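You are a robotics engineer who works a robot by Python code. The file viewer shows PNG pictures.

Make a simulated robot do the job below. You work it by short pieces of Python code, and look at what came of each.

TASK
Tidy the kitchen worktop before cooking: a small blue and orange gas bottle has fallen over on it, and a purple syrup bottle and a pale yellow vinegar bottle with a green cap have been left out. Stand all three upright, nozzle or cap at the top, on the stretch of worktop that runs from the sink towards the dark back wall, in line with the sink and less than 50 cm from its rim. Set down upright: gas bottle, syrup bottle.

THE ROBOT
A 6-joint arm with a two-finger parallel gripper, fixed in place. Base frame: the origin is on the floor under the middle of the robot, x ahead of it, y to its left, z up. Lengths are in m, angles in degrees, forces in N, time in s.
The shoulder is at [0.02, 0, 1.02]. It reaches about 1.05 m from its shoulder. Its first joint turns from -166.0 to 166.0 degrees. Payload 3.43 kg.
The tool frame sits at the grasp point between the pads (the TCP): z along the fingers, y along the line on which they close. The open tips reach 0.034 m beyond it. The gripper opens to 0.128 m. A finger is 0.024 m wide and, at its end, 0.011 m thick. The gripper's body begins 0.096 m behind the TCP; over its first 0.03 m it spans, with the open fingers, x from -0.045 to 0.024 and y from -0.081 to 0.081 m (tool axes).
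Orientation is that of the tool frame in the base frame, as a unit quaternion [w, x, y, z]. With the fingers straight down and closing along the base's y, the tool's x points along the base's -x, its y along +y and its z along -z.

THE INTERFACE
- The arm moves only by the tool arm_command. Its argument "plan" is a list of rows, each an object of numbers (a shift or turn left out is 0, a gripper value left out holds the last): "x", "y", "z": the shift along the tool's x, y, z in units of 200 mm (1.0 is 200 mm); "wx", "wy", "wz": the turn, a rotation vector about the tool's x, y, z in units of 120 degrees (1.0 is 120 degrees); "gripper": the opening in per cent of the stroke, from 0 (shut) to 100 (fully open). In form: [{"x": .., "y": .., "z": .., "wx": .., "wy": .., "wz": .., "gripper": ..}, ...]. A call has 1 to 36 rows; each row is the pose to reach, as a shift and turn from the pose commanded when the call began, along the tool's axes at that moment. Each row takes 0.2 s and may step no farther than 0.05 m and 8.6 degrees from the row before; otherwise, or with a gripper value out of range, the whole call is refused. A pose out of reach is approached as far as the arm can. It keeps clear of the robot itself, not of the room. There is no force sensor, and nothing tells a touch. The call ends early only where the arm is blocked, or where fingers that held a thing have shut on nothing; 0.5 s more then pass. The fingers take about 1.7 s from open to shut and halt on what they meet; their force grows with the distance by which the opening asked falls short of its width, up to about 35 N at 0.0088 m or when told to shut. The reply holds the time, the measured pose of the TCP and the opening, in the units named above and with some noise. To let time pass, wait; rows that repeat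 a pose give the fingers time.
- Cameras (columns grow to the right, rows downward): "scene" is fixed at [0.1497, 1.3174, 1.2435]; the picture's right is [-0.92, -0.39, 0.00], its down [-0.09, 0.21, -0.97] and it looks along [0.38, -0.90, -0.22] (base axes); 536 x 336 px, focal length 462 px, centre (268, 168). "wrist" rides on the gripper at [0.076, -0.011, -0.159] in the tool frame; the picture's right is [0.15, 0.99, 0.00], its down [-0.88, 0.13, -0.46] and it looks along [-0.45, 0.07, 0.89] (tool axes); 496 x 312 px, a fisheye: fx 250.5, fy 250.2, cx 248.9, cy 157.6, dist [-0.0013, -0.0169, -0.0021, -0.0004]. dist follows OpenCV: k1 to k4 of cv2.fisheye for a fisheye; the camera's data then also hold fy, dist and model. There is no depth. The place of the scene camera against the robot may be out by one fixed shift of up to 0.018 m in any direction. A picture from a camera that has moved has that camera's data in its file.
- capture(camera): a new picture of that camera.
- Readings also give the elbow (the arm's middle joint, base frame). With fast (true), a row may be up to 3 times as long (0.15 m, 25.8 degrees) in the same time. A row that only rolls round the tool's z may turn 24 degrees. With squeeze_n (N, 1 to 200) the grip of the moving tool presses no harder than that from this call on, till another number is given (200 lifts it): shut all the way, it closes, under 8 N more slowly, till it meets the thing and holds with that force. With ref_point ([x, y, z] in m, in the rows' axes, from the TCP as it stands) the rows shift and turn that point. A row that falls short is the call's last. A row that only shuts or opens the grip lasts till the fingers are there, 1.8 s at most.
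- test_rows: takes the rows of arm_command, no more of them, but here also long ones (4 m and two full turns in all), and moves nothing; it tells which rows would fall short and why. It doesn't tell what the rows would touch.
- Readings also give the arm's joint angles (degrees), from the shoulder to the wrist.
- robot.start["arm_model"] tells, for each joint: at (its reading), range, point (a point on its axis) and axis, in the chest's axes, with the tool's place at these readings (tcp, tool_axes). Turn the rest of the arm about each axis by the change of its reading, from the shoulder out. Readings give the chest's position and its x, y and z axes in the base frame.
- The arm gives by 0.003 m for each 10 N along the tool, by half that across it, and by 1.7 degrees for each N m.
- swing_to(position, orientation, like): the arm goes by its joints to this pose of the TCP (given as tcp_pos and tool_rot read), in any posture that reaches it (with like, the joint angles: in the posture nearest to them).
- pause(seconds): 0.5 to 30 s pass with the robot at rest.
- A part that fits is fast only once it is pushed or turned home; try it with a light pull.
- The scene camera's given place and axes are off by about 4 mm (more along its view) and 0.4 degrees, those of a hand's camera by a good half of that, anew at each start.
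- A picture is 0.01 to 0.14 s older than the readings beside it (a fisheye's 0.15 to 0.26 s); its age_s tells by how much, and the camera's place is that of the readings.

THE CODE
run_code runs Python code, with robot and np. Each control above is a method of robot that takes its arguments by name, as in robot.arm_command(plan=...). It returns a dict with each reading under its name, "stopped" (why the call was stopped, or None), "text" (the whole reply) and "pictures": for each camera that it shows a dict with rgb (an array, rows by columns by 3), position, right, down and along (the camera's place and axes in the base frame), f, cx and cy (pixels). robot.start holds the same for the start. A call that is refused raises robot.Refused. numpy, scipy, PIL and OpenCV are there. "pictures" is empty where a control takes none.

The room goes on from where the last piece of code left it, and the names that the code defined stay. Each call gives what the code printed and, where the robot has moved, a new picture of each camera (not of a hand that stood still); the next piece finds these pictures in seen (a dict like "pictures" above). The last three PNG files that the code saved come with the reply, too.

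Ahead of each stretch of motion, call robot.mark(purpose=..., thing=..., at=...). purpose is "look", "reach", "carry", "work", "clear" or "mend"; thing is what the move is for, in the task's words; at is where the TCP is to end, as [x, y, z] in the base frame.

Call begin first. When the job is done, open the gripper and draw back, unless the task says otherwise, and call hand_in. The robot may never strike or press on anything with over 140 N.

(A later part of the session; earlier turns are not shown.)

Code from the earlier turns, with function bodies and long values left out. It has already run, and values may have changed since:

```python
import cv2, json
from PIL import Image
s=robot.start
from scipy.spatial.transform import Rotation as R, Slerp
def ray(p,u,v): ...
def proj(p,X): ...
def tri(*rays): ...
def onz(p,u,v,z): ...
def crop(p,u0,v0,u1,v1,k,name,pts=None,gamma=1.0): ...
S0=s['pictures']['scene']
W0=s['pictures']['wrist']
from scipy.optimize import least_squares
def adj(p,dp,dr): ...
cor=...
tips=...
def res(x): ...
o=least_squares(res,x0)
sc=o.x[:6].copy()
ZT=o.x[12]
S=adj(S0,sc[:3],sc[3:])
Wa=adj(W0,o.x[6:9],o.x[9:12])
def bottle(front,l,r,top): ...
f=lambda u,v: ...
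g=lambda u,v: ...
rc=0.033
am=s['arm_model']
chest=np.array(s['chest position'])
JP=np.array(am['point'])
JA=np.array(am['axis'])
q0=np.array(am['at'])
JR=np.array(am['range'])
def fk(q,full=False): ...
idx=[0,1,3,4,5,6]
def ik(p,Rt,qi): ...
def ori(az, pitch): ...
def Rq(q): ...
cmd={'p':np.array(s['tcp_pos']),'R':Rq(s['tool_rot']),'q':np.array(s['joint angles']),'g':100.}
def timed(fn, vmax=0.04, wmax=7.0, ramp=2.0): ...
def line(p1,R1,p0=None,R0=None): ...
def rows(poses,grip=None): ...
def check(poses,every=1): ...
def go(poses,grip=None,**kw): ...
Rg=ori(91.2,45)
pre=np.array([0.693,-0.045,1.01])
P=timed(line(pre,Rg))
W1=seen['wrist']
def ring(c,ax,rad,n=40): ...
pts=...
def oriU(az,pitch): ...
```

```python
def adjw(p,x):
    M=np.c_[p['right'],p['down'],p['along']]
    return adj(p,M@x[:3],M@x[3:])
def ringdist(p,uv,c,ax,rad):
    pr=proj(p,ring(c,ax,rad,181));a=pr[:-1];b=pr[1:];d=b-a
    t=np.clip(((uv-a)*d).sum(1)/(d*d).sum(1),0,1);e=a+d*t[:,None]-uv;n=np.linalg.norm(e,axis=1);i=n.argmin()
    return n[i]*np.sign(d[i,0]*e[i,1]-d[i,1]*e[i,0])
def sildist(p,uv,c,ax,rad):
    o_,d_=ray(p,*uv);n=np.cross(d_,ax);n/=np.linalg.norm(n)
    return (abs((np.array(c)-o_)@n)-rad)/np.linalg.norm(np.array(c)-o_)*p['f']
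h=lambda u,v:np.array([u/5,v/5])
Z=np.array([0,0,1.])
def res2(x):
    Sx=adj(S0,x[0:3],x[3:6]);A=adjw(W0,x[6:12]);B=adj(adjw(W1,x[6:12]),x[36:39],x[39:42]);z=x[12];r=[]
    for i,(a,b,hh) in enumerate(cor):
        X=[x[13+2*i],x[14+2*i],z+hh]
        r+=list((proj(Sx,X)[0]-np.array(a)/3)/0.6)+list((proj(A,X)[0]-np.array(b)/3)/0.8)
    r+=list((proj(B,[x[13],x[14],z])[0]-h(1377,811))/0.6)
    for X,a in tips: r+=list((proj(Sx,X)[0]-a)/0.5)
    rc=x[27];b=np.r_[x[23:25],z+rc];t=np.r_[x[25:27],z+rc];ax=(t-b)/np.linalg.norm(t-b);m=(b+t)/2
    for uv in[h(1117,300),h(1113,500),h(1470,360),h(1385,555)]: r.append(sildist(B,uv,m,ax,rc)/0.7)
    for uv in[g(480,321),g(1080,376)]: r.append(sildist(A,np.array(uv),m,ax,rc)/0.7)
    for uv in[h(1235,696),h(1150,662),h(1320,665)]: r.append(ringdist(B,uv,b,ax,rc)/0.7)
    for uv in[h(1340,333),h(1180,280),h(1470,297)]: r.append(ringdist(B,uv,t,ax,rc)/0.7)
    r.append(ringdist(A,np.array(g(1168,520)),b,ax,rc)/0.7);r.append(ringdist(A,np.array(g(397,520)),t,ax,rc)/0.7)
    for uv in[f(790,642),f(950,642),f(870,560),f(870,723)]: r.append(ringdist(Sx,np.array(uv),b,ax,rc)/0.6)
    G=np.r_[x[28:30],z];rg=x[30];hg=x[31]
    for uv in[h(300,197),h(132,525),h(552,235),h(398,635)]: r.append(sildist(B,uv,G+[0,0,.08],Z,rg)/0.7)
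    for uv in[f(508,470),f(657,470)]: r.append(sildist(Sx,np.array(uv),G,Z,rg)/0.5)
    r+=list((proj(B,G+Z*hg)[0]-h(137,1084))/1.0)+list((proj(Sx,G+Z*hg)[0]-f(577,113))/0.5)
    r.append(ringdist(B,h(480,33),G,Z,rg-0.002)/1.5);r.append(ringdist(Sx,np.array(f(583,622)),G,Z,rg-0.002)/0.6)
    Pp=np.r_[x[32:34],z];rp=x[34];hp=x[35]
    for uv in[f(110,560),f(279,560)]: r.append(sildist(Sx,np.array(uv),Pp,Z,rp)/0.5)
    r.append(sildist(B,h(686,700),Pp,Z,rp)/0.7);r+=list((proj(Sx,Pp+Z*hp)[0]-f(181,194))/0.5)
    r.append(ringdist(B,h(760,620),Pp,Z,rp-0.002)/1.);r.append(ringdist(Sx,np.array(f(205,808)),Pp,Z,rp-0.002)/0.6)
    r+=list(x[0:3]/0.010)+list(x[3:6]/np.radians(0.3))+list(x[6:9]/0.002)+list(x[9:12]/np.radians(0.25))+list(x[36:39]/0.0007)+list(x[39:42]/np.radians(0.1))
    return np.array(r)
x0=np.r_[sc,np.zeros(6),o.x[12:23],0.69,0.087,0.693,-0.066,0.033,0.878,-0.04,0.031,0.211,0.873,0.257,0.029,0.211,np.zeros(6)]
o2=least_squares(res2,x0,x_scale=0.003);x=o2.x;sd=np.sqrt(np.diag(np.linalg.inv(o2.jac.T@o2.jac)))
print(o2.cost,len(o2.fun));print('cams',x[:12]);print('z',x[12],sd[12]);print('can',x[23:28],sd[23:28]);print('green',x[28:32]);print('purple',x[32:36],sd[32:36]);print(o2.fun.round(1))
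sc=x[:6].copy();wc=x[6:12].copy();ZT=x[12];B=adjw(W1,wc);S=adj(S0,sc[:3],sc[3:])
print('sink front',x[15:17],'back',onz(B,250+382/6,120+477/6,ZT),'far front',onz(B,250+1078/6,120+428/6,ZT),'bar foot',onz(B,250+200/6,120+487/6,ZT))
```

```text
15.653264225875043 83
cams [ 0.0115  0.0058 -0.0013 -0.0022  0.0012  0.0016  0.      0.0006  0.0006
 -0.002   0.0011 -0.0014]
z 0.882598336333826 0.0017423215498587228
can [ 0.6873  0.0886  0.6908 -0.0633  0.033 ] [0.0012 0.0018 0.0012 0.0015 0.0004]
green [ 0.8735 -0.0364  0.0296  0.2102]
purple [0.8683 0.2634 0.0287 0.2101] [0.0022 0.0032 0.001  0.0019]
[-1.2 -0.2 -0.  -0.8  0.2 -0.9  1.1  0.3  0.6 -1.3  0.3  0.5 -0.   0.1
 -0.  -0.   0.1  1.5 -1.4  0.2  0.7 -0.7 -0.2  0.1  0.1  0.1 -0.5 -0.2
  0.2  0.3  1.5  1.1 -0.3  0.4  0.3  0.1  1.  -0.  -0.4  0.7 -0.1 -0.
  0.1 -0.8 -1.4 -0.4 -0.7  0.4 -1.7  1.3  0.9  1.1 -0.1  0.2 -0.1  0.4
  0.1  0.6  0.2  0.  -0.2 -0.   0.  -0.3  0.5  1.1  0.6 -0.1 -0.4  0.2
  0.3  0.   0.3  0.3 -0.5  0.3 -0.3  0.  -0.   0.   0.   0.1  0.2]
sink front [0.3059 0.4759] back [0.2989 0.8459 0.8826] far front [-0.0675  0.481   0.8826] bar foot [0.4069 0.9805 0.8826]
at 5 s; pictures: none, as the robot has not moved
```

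```python
canb=np.r_[x[23:25],ZT+x[27]];cant=np.r_[x[25:27],ZT+x[27]];GREEN=x[28:30].copy();PURP=x[32:34].copy()
gp=np.array([0.6897,0.005,0.921])
robot.mark(purpose='reach',thing='gas bottle',at=gp.tolist())
P=timed(line(gp,Rg),vmax=0.025)
r=go(P+[P[-1]],[85]*len(P)+[0]);rg=r
```

```text
t 8.0 tcp [0.6898, 0.0037, 0.9214] err [ 0.0001 -0.0013  0.0004] [ 0.08  0.23 -0.05] grip 0.0649 stopped None [14.5, 47.8, 0.0, 70.8, 43.7, 80.2, -120.7]
at 8 s; pictures: scene, wrist
```

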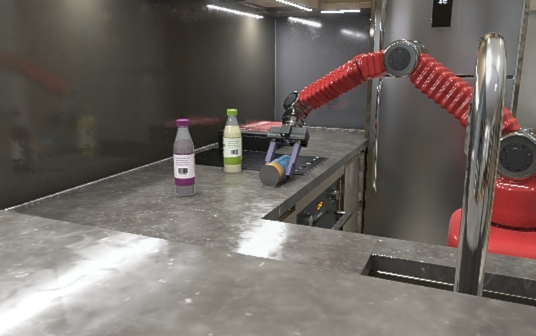

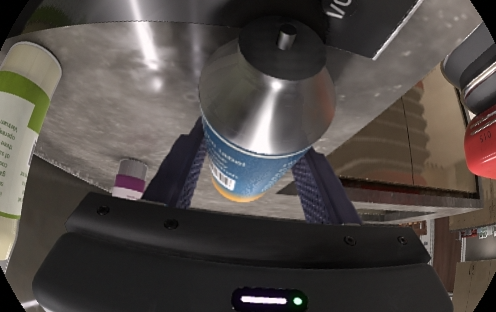

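```python
W2=seen['wrist']
from math import comb
def bez(pts):
    pts=np.array(pts,float);n=len(pts)-1
    return lambda u:sum(comb(n,i)*u**i*(1-u)**(n-i)*pts[i] for i in range(n+1))
def sm(u,a,b):
    t=np.clip((u-a)/(b-a),0,1);return t*t*(3-2*t)
Rm=Rq(rg['tool_rot']);pm=np.array(rg['tcp_pos'])
cb_t=Rm.inv().apply(canb-pm);ax_t=Rm.inv().apply((cant-canb)/np.linalg.norm(cant-canb));print(cb_t,ax_t)
Rp=oriU(18,45);hov=np.array([0.685,0.643,ZT+0.085+0.03])
p0=cmd['p'].copy();R0=cmd['R'];rv=(R0.inv()*Rp).as_rotvec();print(np.degrees(np.linalg.norm(rv)))
bz=bez([p0,p0+[0,0,0.17],[0.62,0.25,1.06],hov+[-0.02,-0.08,0.08],hov])
Pc=timed(lambda u:(bz(u),R0*R.from_rotvec(rv*sm(u,0.06,0.95))),vmax=0.04,wmax=7)
check(Pc);print(robot.test_rows(plan=rows(Pc))['text'])
print(np.array([p+Rt.apply(cb_t) for p,Rt in Pc]).round(3))
B=adjw(W2,wc);a_=cant-canb
crop(B,0,0,400,230,4,'a.png',np.r_[ring(canb,a_,0.033),ring(cant,a_,0.033),ring(np.r_[PURP,ZT],Z,0.029),ring(np.r_[GREEN,ZT],Z,0.029)],0.8)
```

```text
[-0.0559  0.0007  0.0642] [ 0.7061 -0.0031 -0.7081]
130.12938889859558
0 [0.69  0.005 0.931] [  14.   48.    0.   70.   44.   81. -120.] 0.0
1 [0.688 0.011 0.96 ] [  14.   45.    0.   70.   43.   83. -118.] 0.0
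2 [0.684 0.031 0.994] [  12.   42.    0.   70.   43.   83. -117.] 0.0
3 [0.678 0.061 1.018] [   9.   38.    0.   72.   41.   81. -119.] 0.0
4 [0.673 0.089 1.031] [   6.   35.    0.   73.   38.   78. -121.] 0.0
5 [0.669 0.117 1.04 ] [   2.   33.    0.   75.   36.   76. -124.] 0.0
6 [0.666 0.144 1.046] [  -1.   31.    0.   76.   33.   72. -126.] 0.0
7 [0.663 0.171 1.051] [  -5.   29.    0.   77.   30.   69. -128.] 0.0
8 [0.661 0.198 1.055] [  -8.   28.    0.   78.   27.   66. -129.] 0.0
9 [0.659 0.225 1.057] [ -12.   27.    0.   78.   24.   63. -131.] 0.0
10 [0.658 0.253 1.059] [ -15.   27.    0.   79.   20.   59. -132.] 0.0
11 [0.657 0.281 1.06 ] [ -19.   27.    0.   79.   16.   56. -133.] 0.0
12 [0.656 0.309 1.06 ] [ -22.   27.    0.   79.   12.   53. -133.] 0.0
13 [0.656 0.337 1.06 ] [ -26.   27.    0.   78.    7.   50. -133.] 0.0
14 [0.656 0.367 1.059] [ -29.   28.    0.   77.    2.   48. -133.] 0.0
15 [0.657 0.397 1.058] [ -33.   30.    0.   76.   -3.   46. -133.] 0.0
16 [0.659 0.428 1.056] [ -36.   31.    0.   74.   -9.   44. -132.] 0.0
17 [0.661 0.461 1.053] [ -39.   34.    0.   72.  -15.   42. -131.] 0.0
18 [0.663 0.497 1.048] [ -42.   37.    0.   68.  -20.   41. -131.] 0.0
19 [0.667 0.535 1.042] [ -44.   41.    0.   64.  -26.   41. -131.] 0.0
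20 [0.672 0.573 1.033] [ -47.   46.    0.   58.  -30.   41. -132.] 0.0
21 [0.678 0.61  1.019] [ -49.   52.    0.   49.  -32.   43. -133.] 0.0
22 [0.683 0.636 1.004] [ -50.   58.    0.   40.  -31.   46. -134.] 0.0
23 [0.685 0.643 0.998] [ -50.   60.    0.   37.  -31.   47. -134.] 0.0
every row is in reach
[[0.687 0.09  0.925]
 [0.686 0.096 0.954]
 [0.679 0.115 0.986]
 [0.668 0.144 1.005]
 [0.658 0.171 1.013]
 [0.65  0.196 1.016]
 [0.643 0.22  1.016]
 [0.637 0.244 1.015]
 [0.632 0.266 1.012]
 [0.629 0.289 1.009]
 [0.627 0.311 1.005]
 [0.626 0.333 1.001]
 [0.626 0.356 0.996]
 [0.628 0.379 0.991]
 [0.631 0.402 0.986]
 [0.635 0.426 0.981]
 [0.64  0.452 0.976]
 [0.647 0.479 0.97 ]
 [0.655 0.509 0.964]
 [0.665 0.542 0.957]
 [0.675 0.577 0.948]
 [0.684 0.612 0.934]
 [0.689 0.637 0.919]
 [0.691 0.644 0.913]]
at 8 s; pictures: scene, wrist, a.png
```

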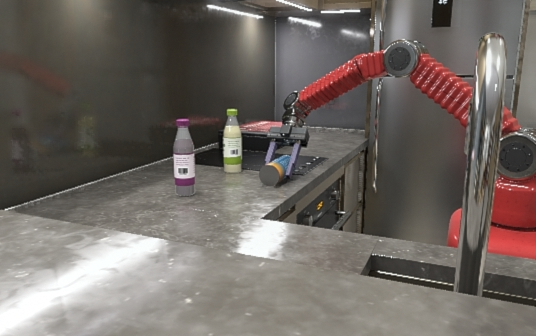

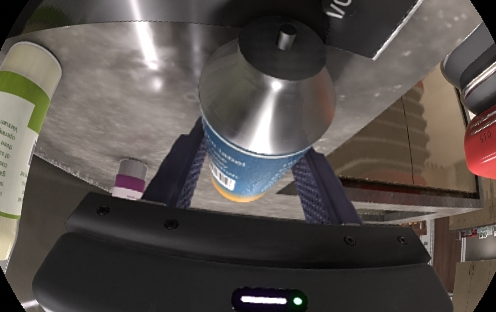

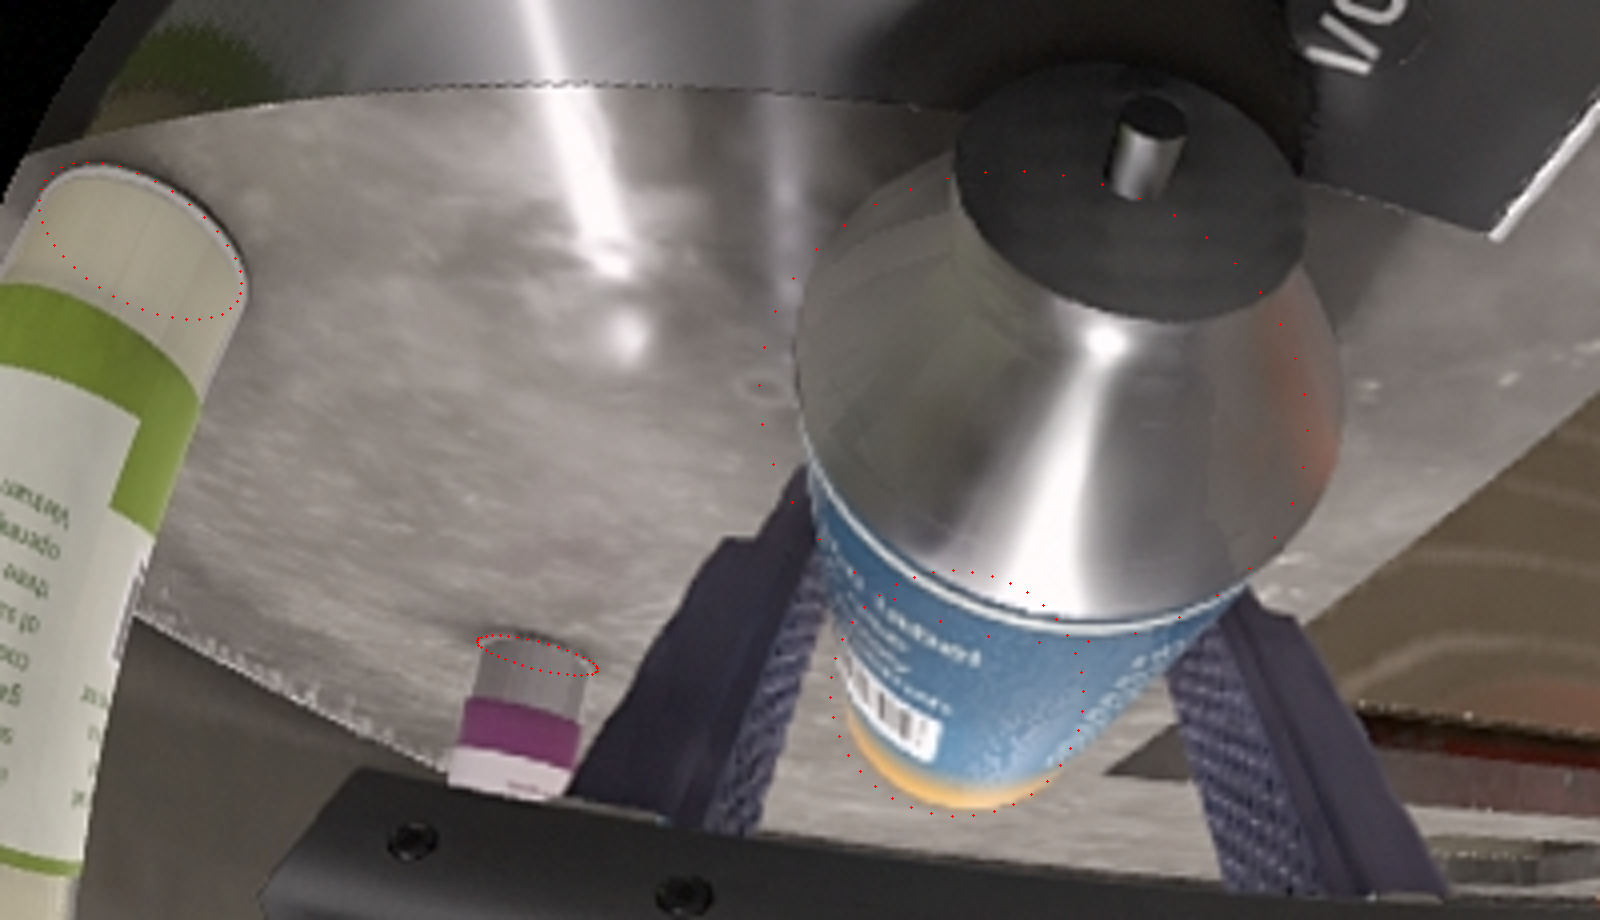

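```python
robot.mark(purpose='carry',thing='gas bottle',at=[0.685,0.643,0.967])
r=go(Pc);W3=robot.capture(camera='wrist')['pictures']['wrist'];S3=adj(robot.capture(camera='scene')['pictures']['scene'],sc[:3],sc[3:])
Rm=Rq(r['tool_rot']);pm=np.array(r['tcp_pos']);b_=pm+Rm.apply(cb_t);a_=Rm.apply(ax_t);print(b_,a_)
pts=np.r_[ring(b_,a_,0.033),ring(b_+a_*0.152,a_,0.033)]
crop(adjw(W3,wc),0,0,400,230,4,'a.png',pts,0.8)
crop(S3,90,110,250,260,7,'b.png',pts,0.8)
```

```text
t 13.3 tcp [0.6833, 0.6431, 0.9981] err [-0.0017  0.0001  0.0005] [-0.03  0.01 -0.21] grip 0.0649 stopped None [-49.9, 60.2, 0.0, 36.2, -30.5, 47.6, -134.5]
[0.6891 0.6442 0.9132] [-0.002  0.003  1.   ]
at 13 s; pictures: scene, wrist, a.png, b.png
```

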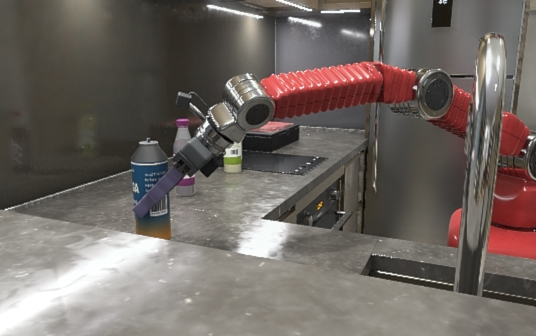

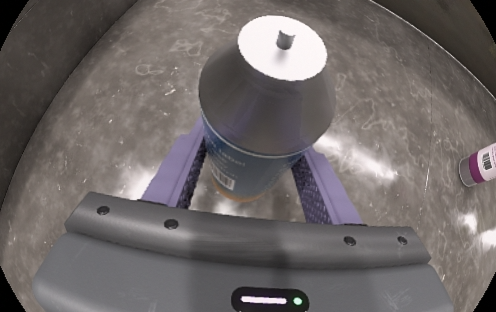

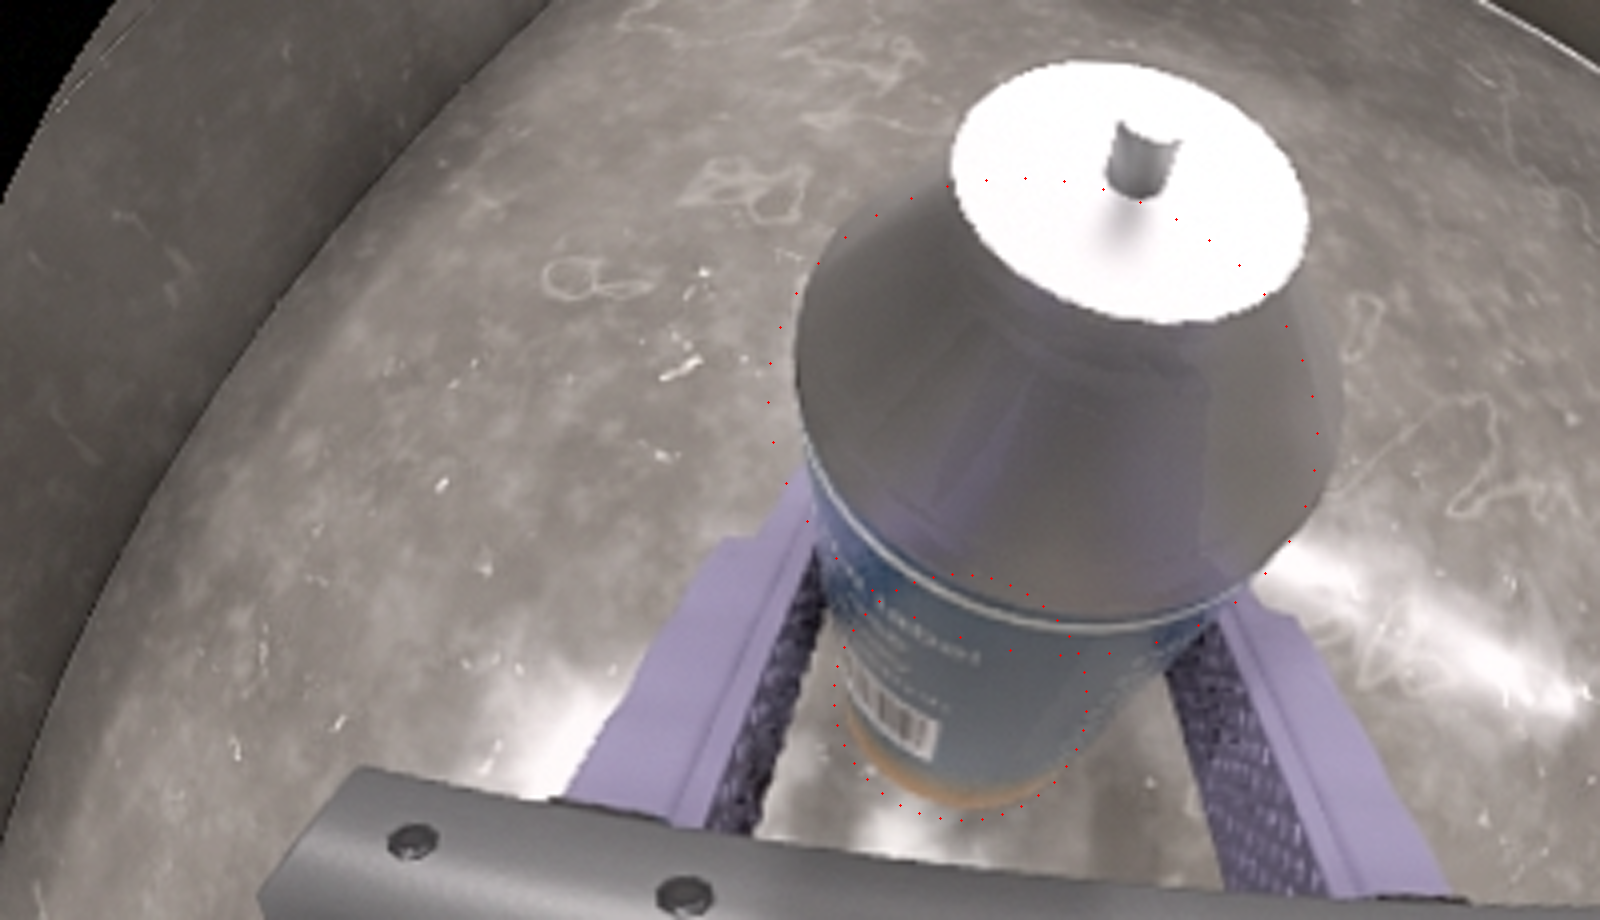

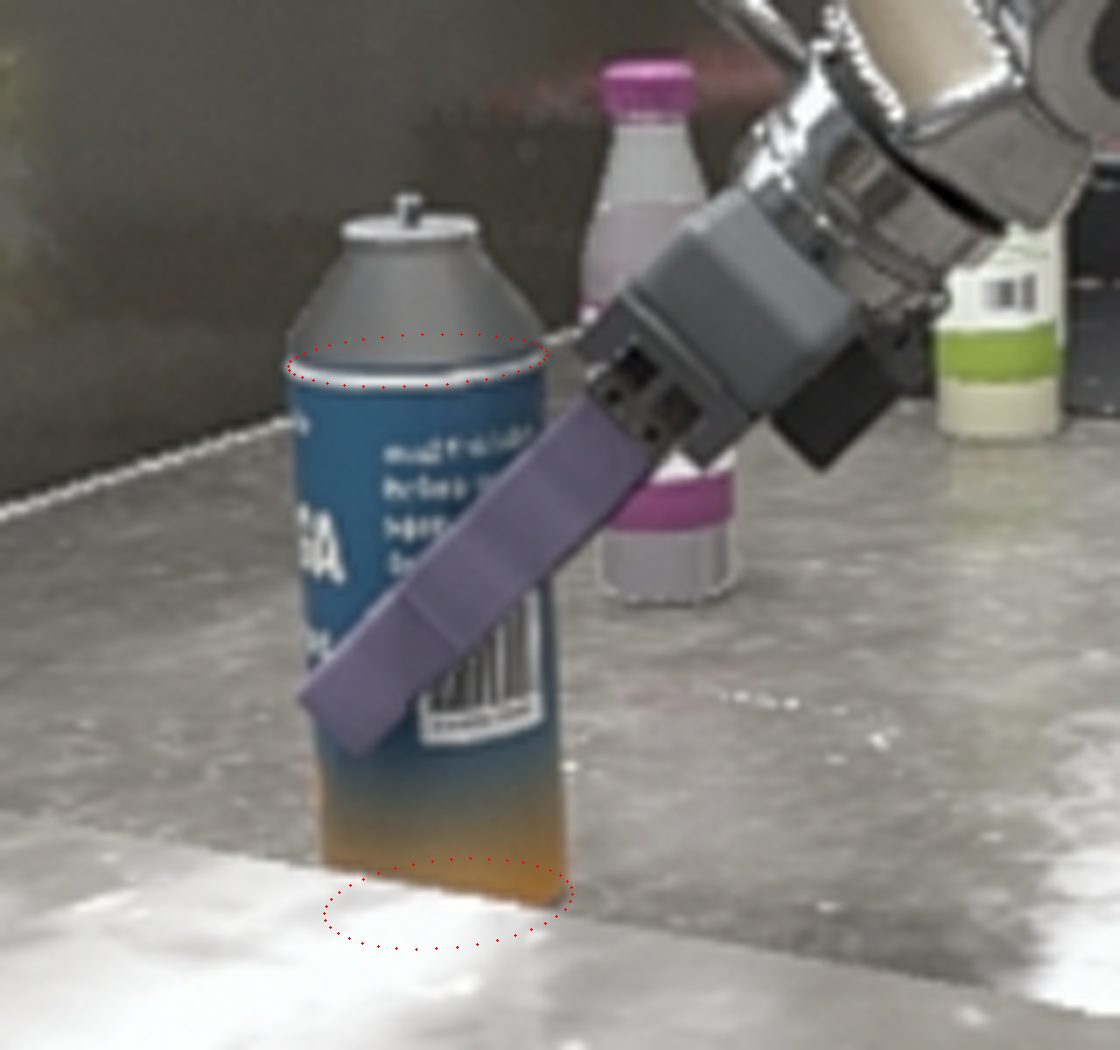

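```python
P=timed(line(cmd['p']-[0,0,0.0315],cmd['R']),vmax=0.012)
r=go(P)
W4=robot.capture(camera='wrist')['pictures']['wrist'];S4=adj(robot.capture(camera='scene')['pictures']['scene'],sc[:3],sc[3:])
Rm=Rq(r['tool_rot']);pm=np.array(r['tcp_pos']);b_=pm+Rm.apply(cb_t);a_=Rm.apply(ax_t);print(b_,a_)
pts=np.r_[ring(b_,a_,0.033),ring(b_+a_*0.152,a_,0.033)]
crop(adjw(W4,wc),0,0,400,230,4,'a.png',pts,0.8)
crop(S4,90,110,250,260,7,'b.png',pts,0.8)
```

```text
t 14.7 tcp [0.6856, 0.6415, 0.9678] err [ 0.0006 -0.0015  0.0017] [ 0.08  0.03 -0.16] grip 0.0649 stopped None [-49.8, 60.7, 0.0, 39.9, -32.5, 44.0, -131.6]
[0.6914 0.6427 0.8829] [-0.0017  0.0012  1.    ]
at 15 s; pictures: scene, wrist, a.png, b.png
```

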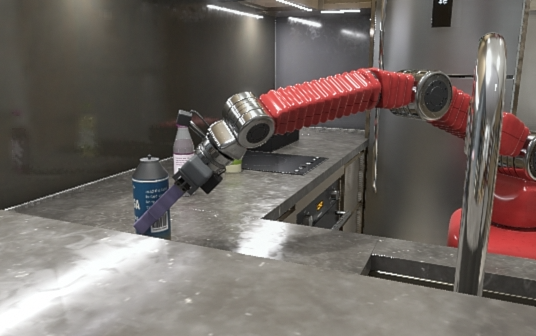

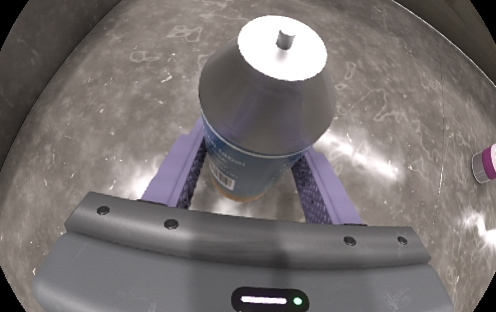

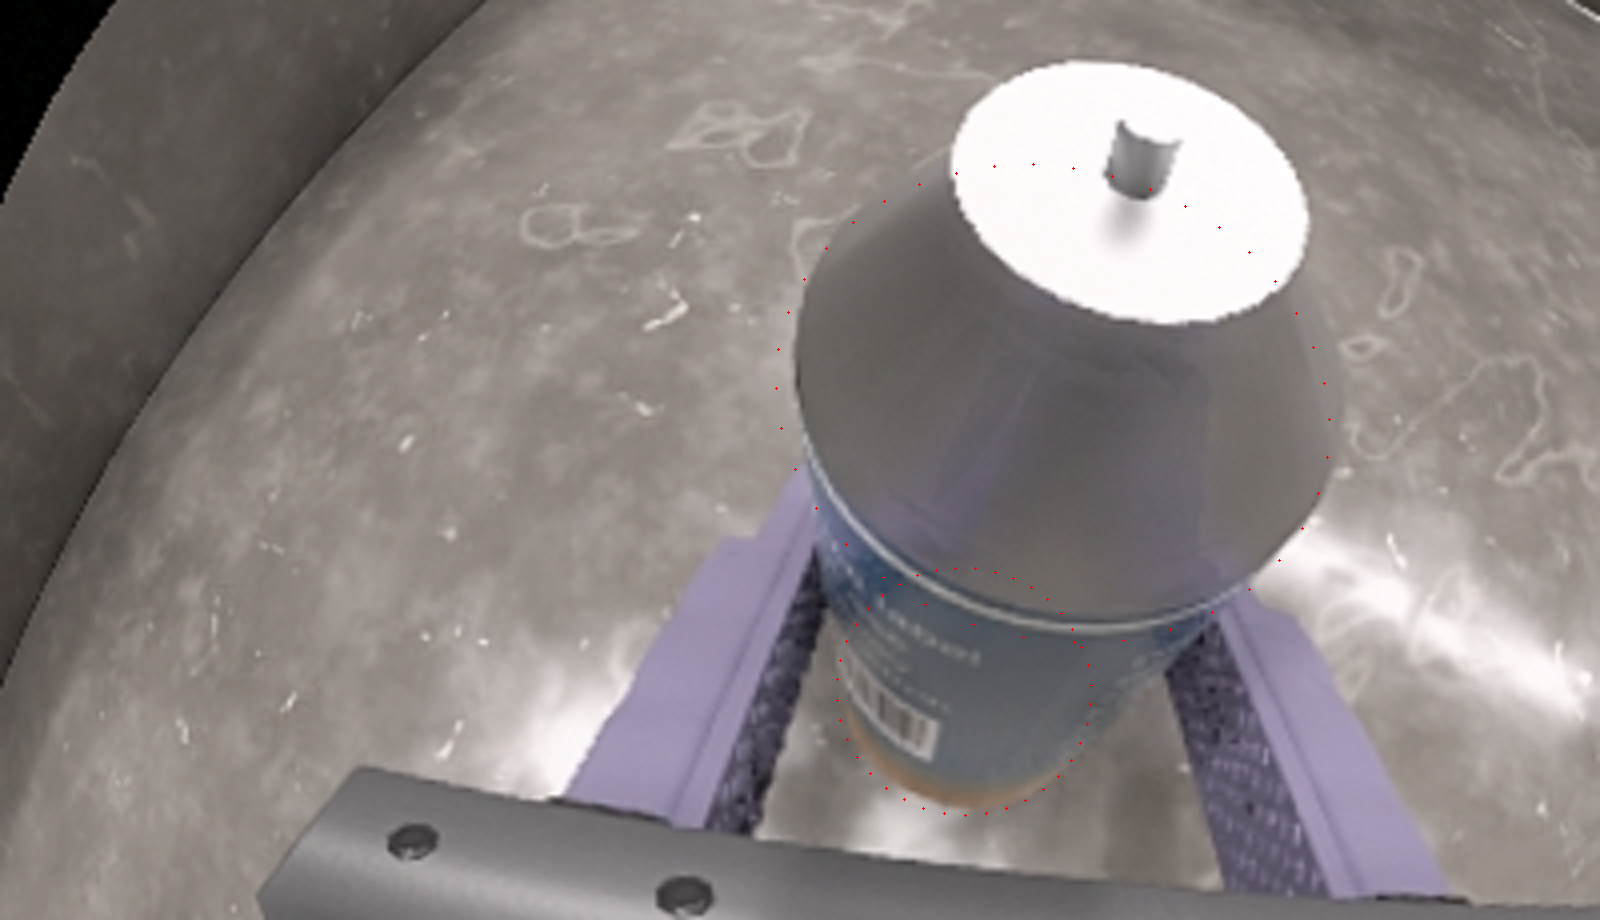

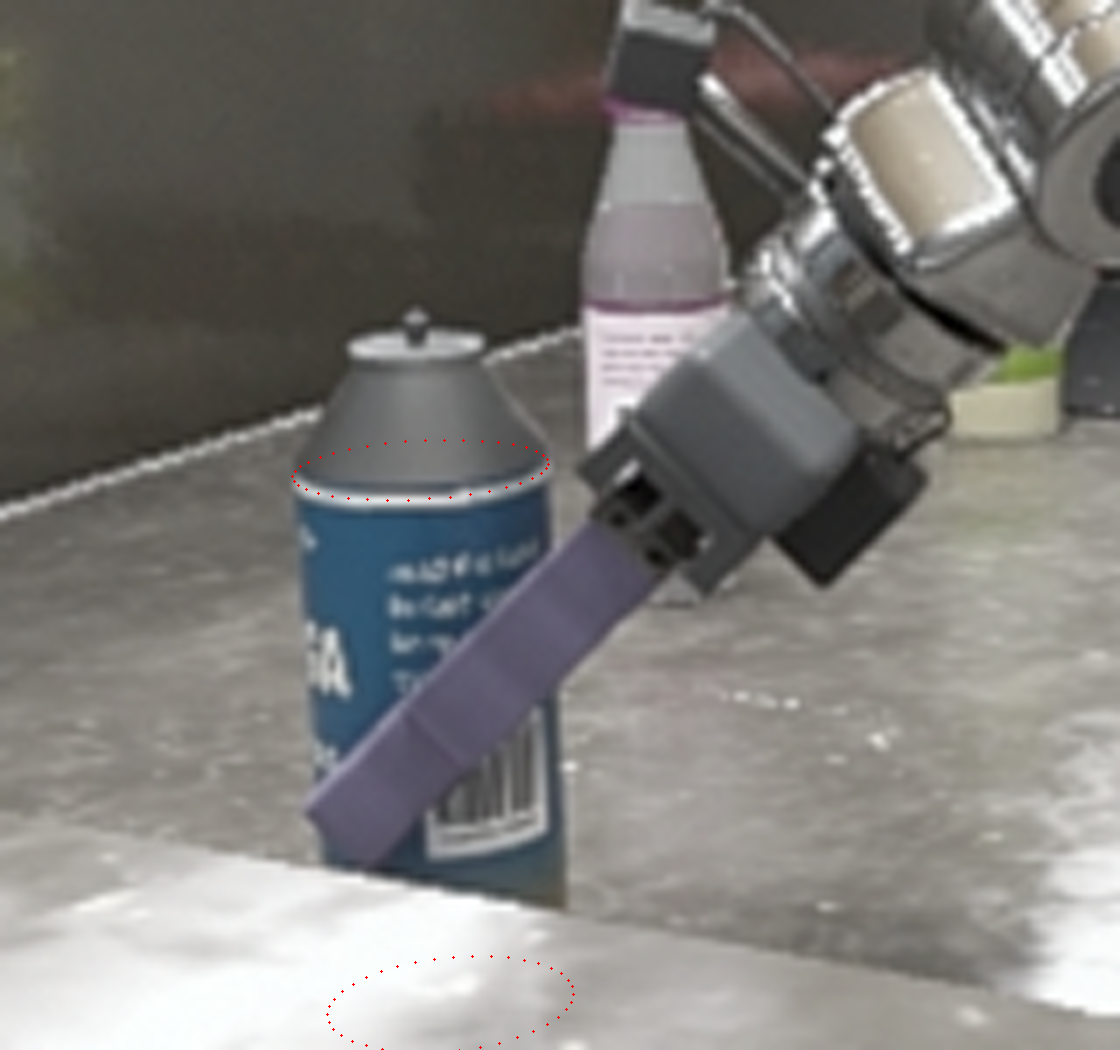

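```python
def camfromcmd(p,pos,Rt,ref=[None]):
    q=dict(p);q['position']=pos+Rt.apply(CP)
    for k,v in zip(('right','down','along'),CA): q[k]=Rt.apply(v)
    return adjw(q,wc)
R00=Rq(s['tool_rot']);CP=np.array([0.076,-0.011,-0.159]);CA=[R00.inv().apply(np.array(W0[k])) for k in('right','down','along')]
A3=camfromcmd(W3,hov,Rp);A4=camfromcmd(W4,cmd['p'],Rp)
def hp(a):
    a=cv2.cvtColor(a,cv2.COLOR_RGB2GRAY).astype(np.float32);return cv2.GaussianBlur(a,(0,0),0.8)-cv2.GaussianBlur(a,(0,0),4)
I3,I4=hp(W3['rgb']),hp(W4['rgb'])
from scipy.ndimage import map_coordinates as mc
uv=np.array([(u,v) for u in range(70,430,2) for v in range(20,180,2) if (u<185 and u+v>190 and u+v<290) or (u>345 and u-v<330 and v<125)])
D=np.array([ray(A4,u+.5,v+.5)[1] for u,v in uv]);v4=I4[uv[:,1],uv[:,0]]
def rr(y):
    X=A4['position']+D*((y[0]-A4['position'][2])/D[:,2])[:,None]+[y[1],y[2],0]
    w=proj(A3,X)-.5;return mc(I3,[w[:,1],w[:,0]],order=1)-v4
oo=least_squares(rr,[ZT,1e-4,1e-4],diff_step=None,x_scale=0.001,loss='soft_l1',jac=lambda y:np.stack([(rr(y+e)-rr(y-e))/4e-4 for e in np.eye(3)*2e-4],1));print(oo.x)
# posture for the syrup bottle with the camera left on top
for p,azs in (([0.868,0.263,1.0],(-30,-20,-10,0)),([0.8735,-0.036,1.0],(-40,-30,-20)),([0.57,0.645,1.0],(20,30,40)),([0.45,0.645,1.0],(30,40))):
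    for az in azs:
        q,e=ik(np.array(p),oriU(az,45),cmd['q']);print(p,az,q.round(1),round(e,2),fk(q,True)[2][[3,5]].round(2).tolist())
```

```text
[0.8847 0.0007 0.0015]
[0.868, 0.263, 1.0] -30 [ -26.8   63.7    0.    29.5  -40.8   64.8 -112.6] 0.0 [[0.35, 0.17, 1.16], [0.71, 0.35, 1.18]]
[0.868, 0.263, 1.0] -20 [ -25.3   55.7    0.    44.6  -39.7   51.9 -117.4] 0.0 [[0.34, 0.15, 1.21], [0.7, 0.32, 1.18]]
[0.868, 0.263, 1.0] -10 [ -23.5   51.2    0.    53.2  -35.9   41.7 -126.6] 0.0 [[0.33, 0.13, 1.24], [0.69, 0.29, 1.18]]
[0.868, 0.263, 1.0] 0 [ -21.3   48.3    0.    58.4  -27.8   33.5 -140.9] 0.0 [[0.32, 0.12, 1.25], [0.69, 0.26, 1.18]]
[0.8735, -0.036, 1.0] -40 [  -6.1   48.7    0.    57.8  -43.3   47.9 -111.4] 0.0 [[0.34, 0.04, 1.25], [0.74, 0.08, 1.18]]
[0.8735, -0.036, 1.0] -30 [  -4.2   45.     0.    64.4  -40.    38.2 -120.9] 0.0 [[0.33, 0.02, 1.27], [0.72, 0.05, 1.18]]
[0.8735, -0.036, 1.0] -20 [  -2.    42.5    0.    68.7  -32.1   29.8 -135.5] 0.0 [[0.32, 0.01, 1.29], [0.71, 0.02, 1.18]]
[0.57, 0.645, 1.0] 20 [ -56.7   44.3    0.    65.7  -41.8   39.3 -117.5] 0.0 [[0.19, 0.26, 1.28], [0.4, 0.58, 1.18]]
[0.57, 0.645, 1.0] 30 [ -54.4   41.7    0.    70.3  -35.1   30.6 -131. ] 0.0 [[0.19, 0.24, 1.29], [0.42, 0.56, 1.18]]
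[0.57, 0.645, 1.0] 40 [ -52.    40.1    0.    72.9  -21.1   24.  -152.1] 0.0 [[0.2, 0.23, 1.3], [0.43, 0.53, 1.18]]
[0.45, 0.645, 1.0] 30 [ -63.5   32.5    0.    85.9  -48.9   31.2 -110.5] 0.0 [[0.13, 0.22, 1.33], [0.3, 0.56, 1.18]]
[0.45, 0.645, 1.0] 40 [ -60.9   30.6    0.    89.1  -41.3   22.5 -125.7] 0.0 [[0.13, 0.21, 1.34], [0.31, 0.53, 1.18]]
at 15 s; pictures: none, as the robot has not moved
```

```python
def hd(az): return np.array([np.cos(np.radians(az)),np.sin(np.radians(az)),0])
p0=cmd['p']-[0,0,0.001];back=p0-hd(18)*0.095+[0,0,0.05]
robot.mark(purpose='clear',thing='gas bottle',at=back.tolist())
P=timed(line(back,cmd['R'],p0),vmax=0.035,ramp=1.5)
r=go([(p0,cmd['R']),(p0,cmd['R'])]+P,[0,85]+[85]*len(P))
if r['stopped'] is None:
    Rs=oriU(-3,45);gs=np.r_[PURP,0.987];pre=gs-hd(-3)*0.095+[0,0,0.025]
    p0=cmd['p'].copy();R0=cmd['R'];rv=(R0.inv()*Rs).as_rotvec();bz=bez([p0,p0+[-0.01,-0.16,0.02],pre+[-0.13,0.02,0.03],pre])
    P=timed(lambda u:(bz(u),R0*R.from_rotvec(rv*sm(u,0,1))));check(P,2)
    t_=robot.test_rows(plan=rows(P))['text'];print(t_);assert 'every row' in t_
    robot.mark(purpose='reach',thing='syrup bottle',at=gs.tolist())
    r=go(P)
    W5=adjw(robot.capture(camera='wrist')['pictures']['wrist'],wc)
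    crop(W5,100,0,400,230,5,'a.png',np.r_[ring(np.r_[PURP,ZT],Z,0.029),ring(np.r_[PURP,ZT+0.118],Z,0.029),ring(np.r_[PURP,ZT+0.21],Z,0.017)],0.8)
```

```text
t 17.3 tcp [0.5923, 0.616, 1.0154] err [-0.0023  0.0024  0.0003] [ 0.15 -0.    0.  ] grip 0.1088 stopped None [-54.3, 42.2, 0.0, 66.8, -41.0, 39.7, -118.6]
0 [0.594 0.604 1.016] [ -53.   41.    0.   69.  -41.   38. -119.] 0.0
2 [0.595 0.537 1.024] [ -50.   33.    0.   82.  -44.   34. -116.] 0.0
4 [0.607 0.46  1.03 ] [ -45.   27.    0.   91.  -47.   31. -113.] 0.0
6 [0.632 0.387 1.032] [ -40.   24.    0.   95.  -49.   30. -111.] 0.0
8 [0.675 0.323 1.03 ] [ -34.   24.    0.   94.  -48.   30. -112.] 0.0
10 [0.737 0.278 1.02 ] [ -28.   30.    0.   87.  -45.   30. -117.] 0.0
12 [0.773 0.268 1.012] [ -26.   35.    0.   81.  -42.   30. -121.] 0.0
every row is in reach
t 20.2 tcp [0.7745, 0.2685, 1.0133] err [0.0011 0.0002 0.0013] [-0.14 -0.02  0.34] grip 0.1088 stopped None [-25.7, 34.6, 0.0, 80.4, -41.9, 30.5, -121.4]
at 20 s; pictures: scene, wrist, a.png
```

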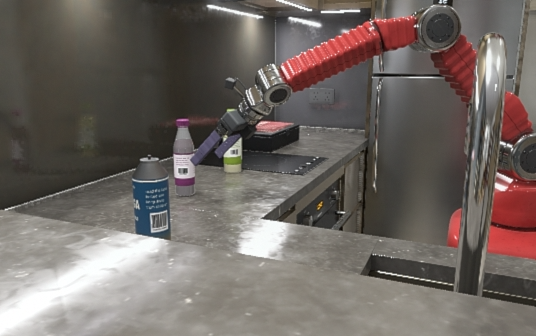

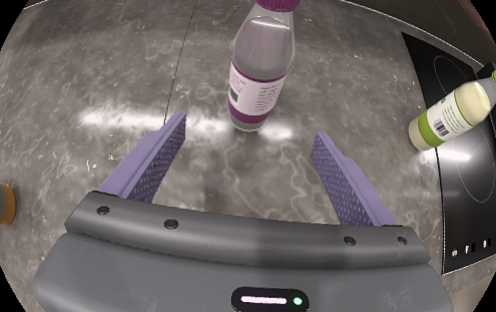

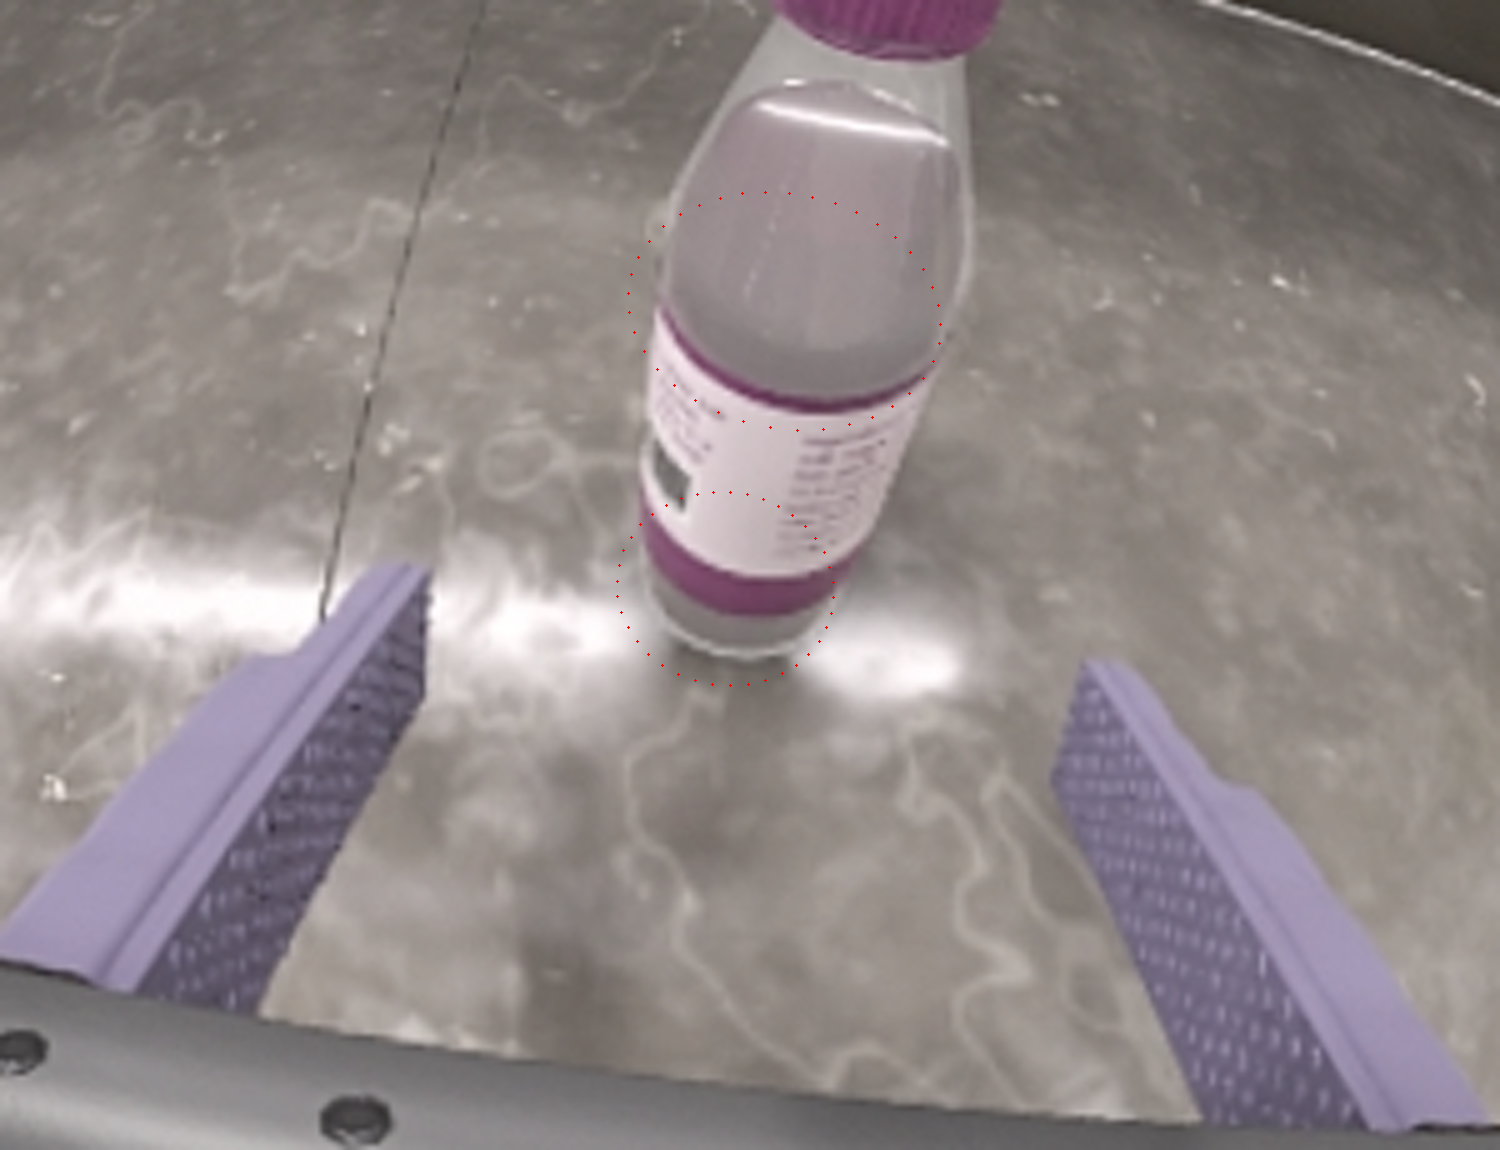

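```python
def avgcam(n=6):
    L=[robot.capture(camera='wrist')['pictures']['wrist'] for _ in range(n)];q=dict(L[-1])
    for k in('position','right','down','along'): q[k]=np.mean([l[k] for l in L],0)
    return adjw(q,wc)
A5=avgcam(4);C5=camfromcmd(A5,cmd['p'],cmd['R']);print(A5['position'],C5['position'],A5['along'],C5['along'])
B2=adjw(W2,wc)
k5=lambda u,v:np.array([100+u/5,v/5])
for Cc in (A5,C5):
    def rp(y):
        Pp=np.r_[y[:2],ZT];r=[]
        for uv in[k5(655,320),k5(641,510),k5(935,372),k5(866,545)]: r.append(sildist(Cc,uv,Pp+Z*0.08,Z,y[2]))
        for uv in[f(110,560),f(279,560)]: r.append(sildist(S,np.array(uv),Pp,Z,y[2]))
        for uv in[(459/4,742/4),(579/4,745/4)]: r.append(sildist(B2,np.array(uv),Pp,Z,y[2]))
        return r
    oo=least_squares(rp,np.r_[PURP,0.029],x_scale=0.003);print(oo.x,np.round(oo.fun,1))
```

```text
[0.7163 0.2817 1.1796] [0.715  0.2822 1.1774] [ 0.3062 -0.0844 -0.9482] [ 0.3055 -0.0845 -0.9484]
[0.8679 0.2603 0.0271] [-0.2 -0.2 -0.1  0.2  1.4 -0.1 -0.5  0.4]
[0.8678 0.2602 0.0273] [-0.3 -0.1 -0.   0.2  1.3 -0.2 -0.6  0.2]
at 20 s; pictures: none, as the robot has not moved
```

```python
PURP=oo.x[:2].copy();gs=np.r_[PURP,0.984]-hd(-3)*0.003
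robot.mark(purpose='reach',thing='syrup bottle',at=gs.tolist())
P=timed(line(gs,Rs),vmax=0.025)
r=go(P+[P[-1]],[75]*len(P)+[0]);W6=robot.capture(camera='wrist')['pictures']['wrist']
```

```text
t 23.4 tcp [0.8658, 0.2599, 0.9843] err [ 0.001  -0.0005  0.0003] [ 0.08 -0.18 -0.19] grip 0.0548 stopped None [-22.0, 48.6, 0.0, 60.1, -32.9, 33.5, -133.3]
at 23 s; pictures: scene, wrist
```

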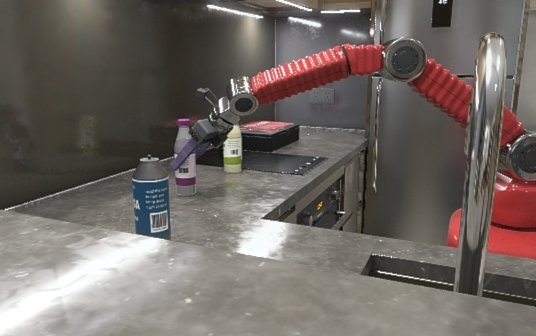

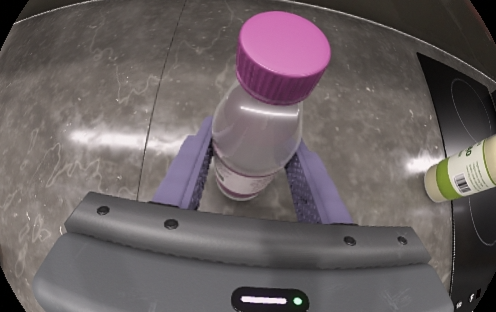

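```python
S6=adj(seen['scene'],sc[:3],sc[3:])
Image.fromarray(cv2.resize(np.hstack([S0['rgb'][110:205,160:210],S6['rgb'][110:205,160:210]]),None,fx=10,fy=10,interpolation=cv2.INTER_CUBIC)).save('b.png')
C6=camfromcmd(W6,cmd['p'],cmd['R'])
crop(C6,100,0,400,230,5,'a.png',np.r_[ring(np.r_[PURP,ZT],Z,0.026),ring(np.r_[PURP,ZT+0.121],Z,0.0275),ring(np.r_[PURP,ZT+0.21],Z,0.017)],0.8)
GAS=np.array([0.691,0.643])
Rp=oriU(30,45);ps=np.array([0.567,0.643,0.984]);hov=ps+[0,0,0.02]
p0=cmd['p'].copy();R0=cmd['R'];rv=(R0.inv()*Rp).as_rotvec();bz=bez([p0,p0+[0,0,0.08],[0.66,0.38,1.05],hov+[0.0,-0.11,0.04],hov])
Pc=timed(lambda u:(bz(u),R0*R.from_rotvec(rv*sm(u,0.05,1))),vmax=0.036);check(Pc,2)
print([round(float(np.linalg.norm(p[:2]-GAS)),3) for p,_ in Pc]);print(robot.test_rows(plan=rows(Pc))['text'])
```

```text
0 [0.864 0.261 0.993] [ -22.   48.    0.   59.  -32.   34. -135.] 0.0
2 [0.824 0.287 1.029] [ -25.   42.    0.   66.  -32.   35. -134.] 0.0
4 [0.769 0.329 1.042] [ -29.   35.    0.   75.  -34.   32. -133.] 0.0
6 [0.717 0.376 1.045] [ -33.   31.    0.   82.  -35.   30. -131.] 0.0
8 [0.668 0.427 1.044] [ -38.   29.    0.   86.  -36.   28. -130.] 0.0
10 [0.625 0.483 1.039] [ -44.   29.    0.   86.  -37.   27. -130.] 0.0
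12 [0.591 0.544 1.03 ] [ -48.   31.    0.   84.  -36.   27. -130.] 0.0
14 [0.57  0.61  1.015] [ -53.   37.    0.   77.  -36.   29. -131.] 0.0
16 [0.567 0.643 1.004] [ -55.   41.    0.   71.  -35.   31. -131.] 0.0
[0.419, 0.407, 0.38, 0.352, 0.324, 0.296, 0.268, 0.242, 0.217, 0.194, 0.173, 0.155, 0.141, 0.131, 0.126, 0.124, 0.124]
every row is in reach
at 23 s; pictures: scene, wrist, b.png, a.png
```

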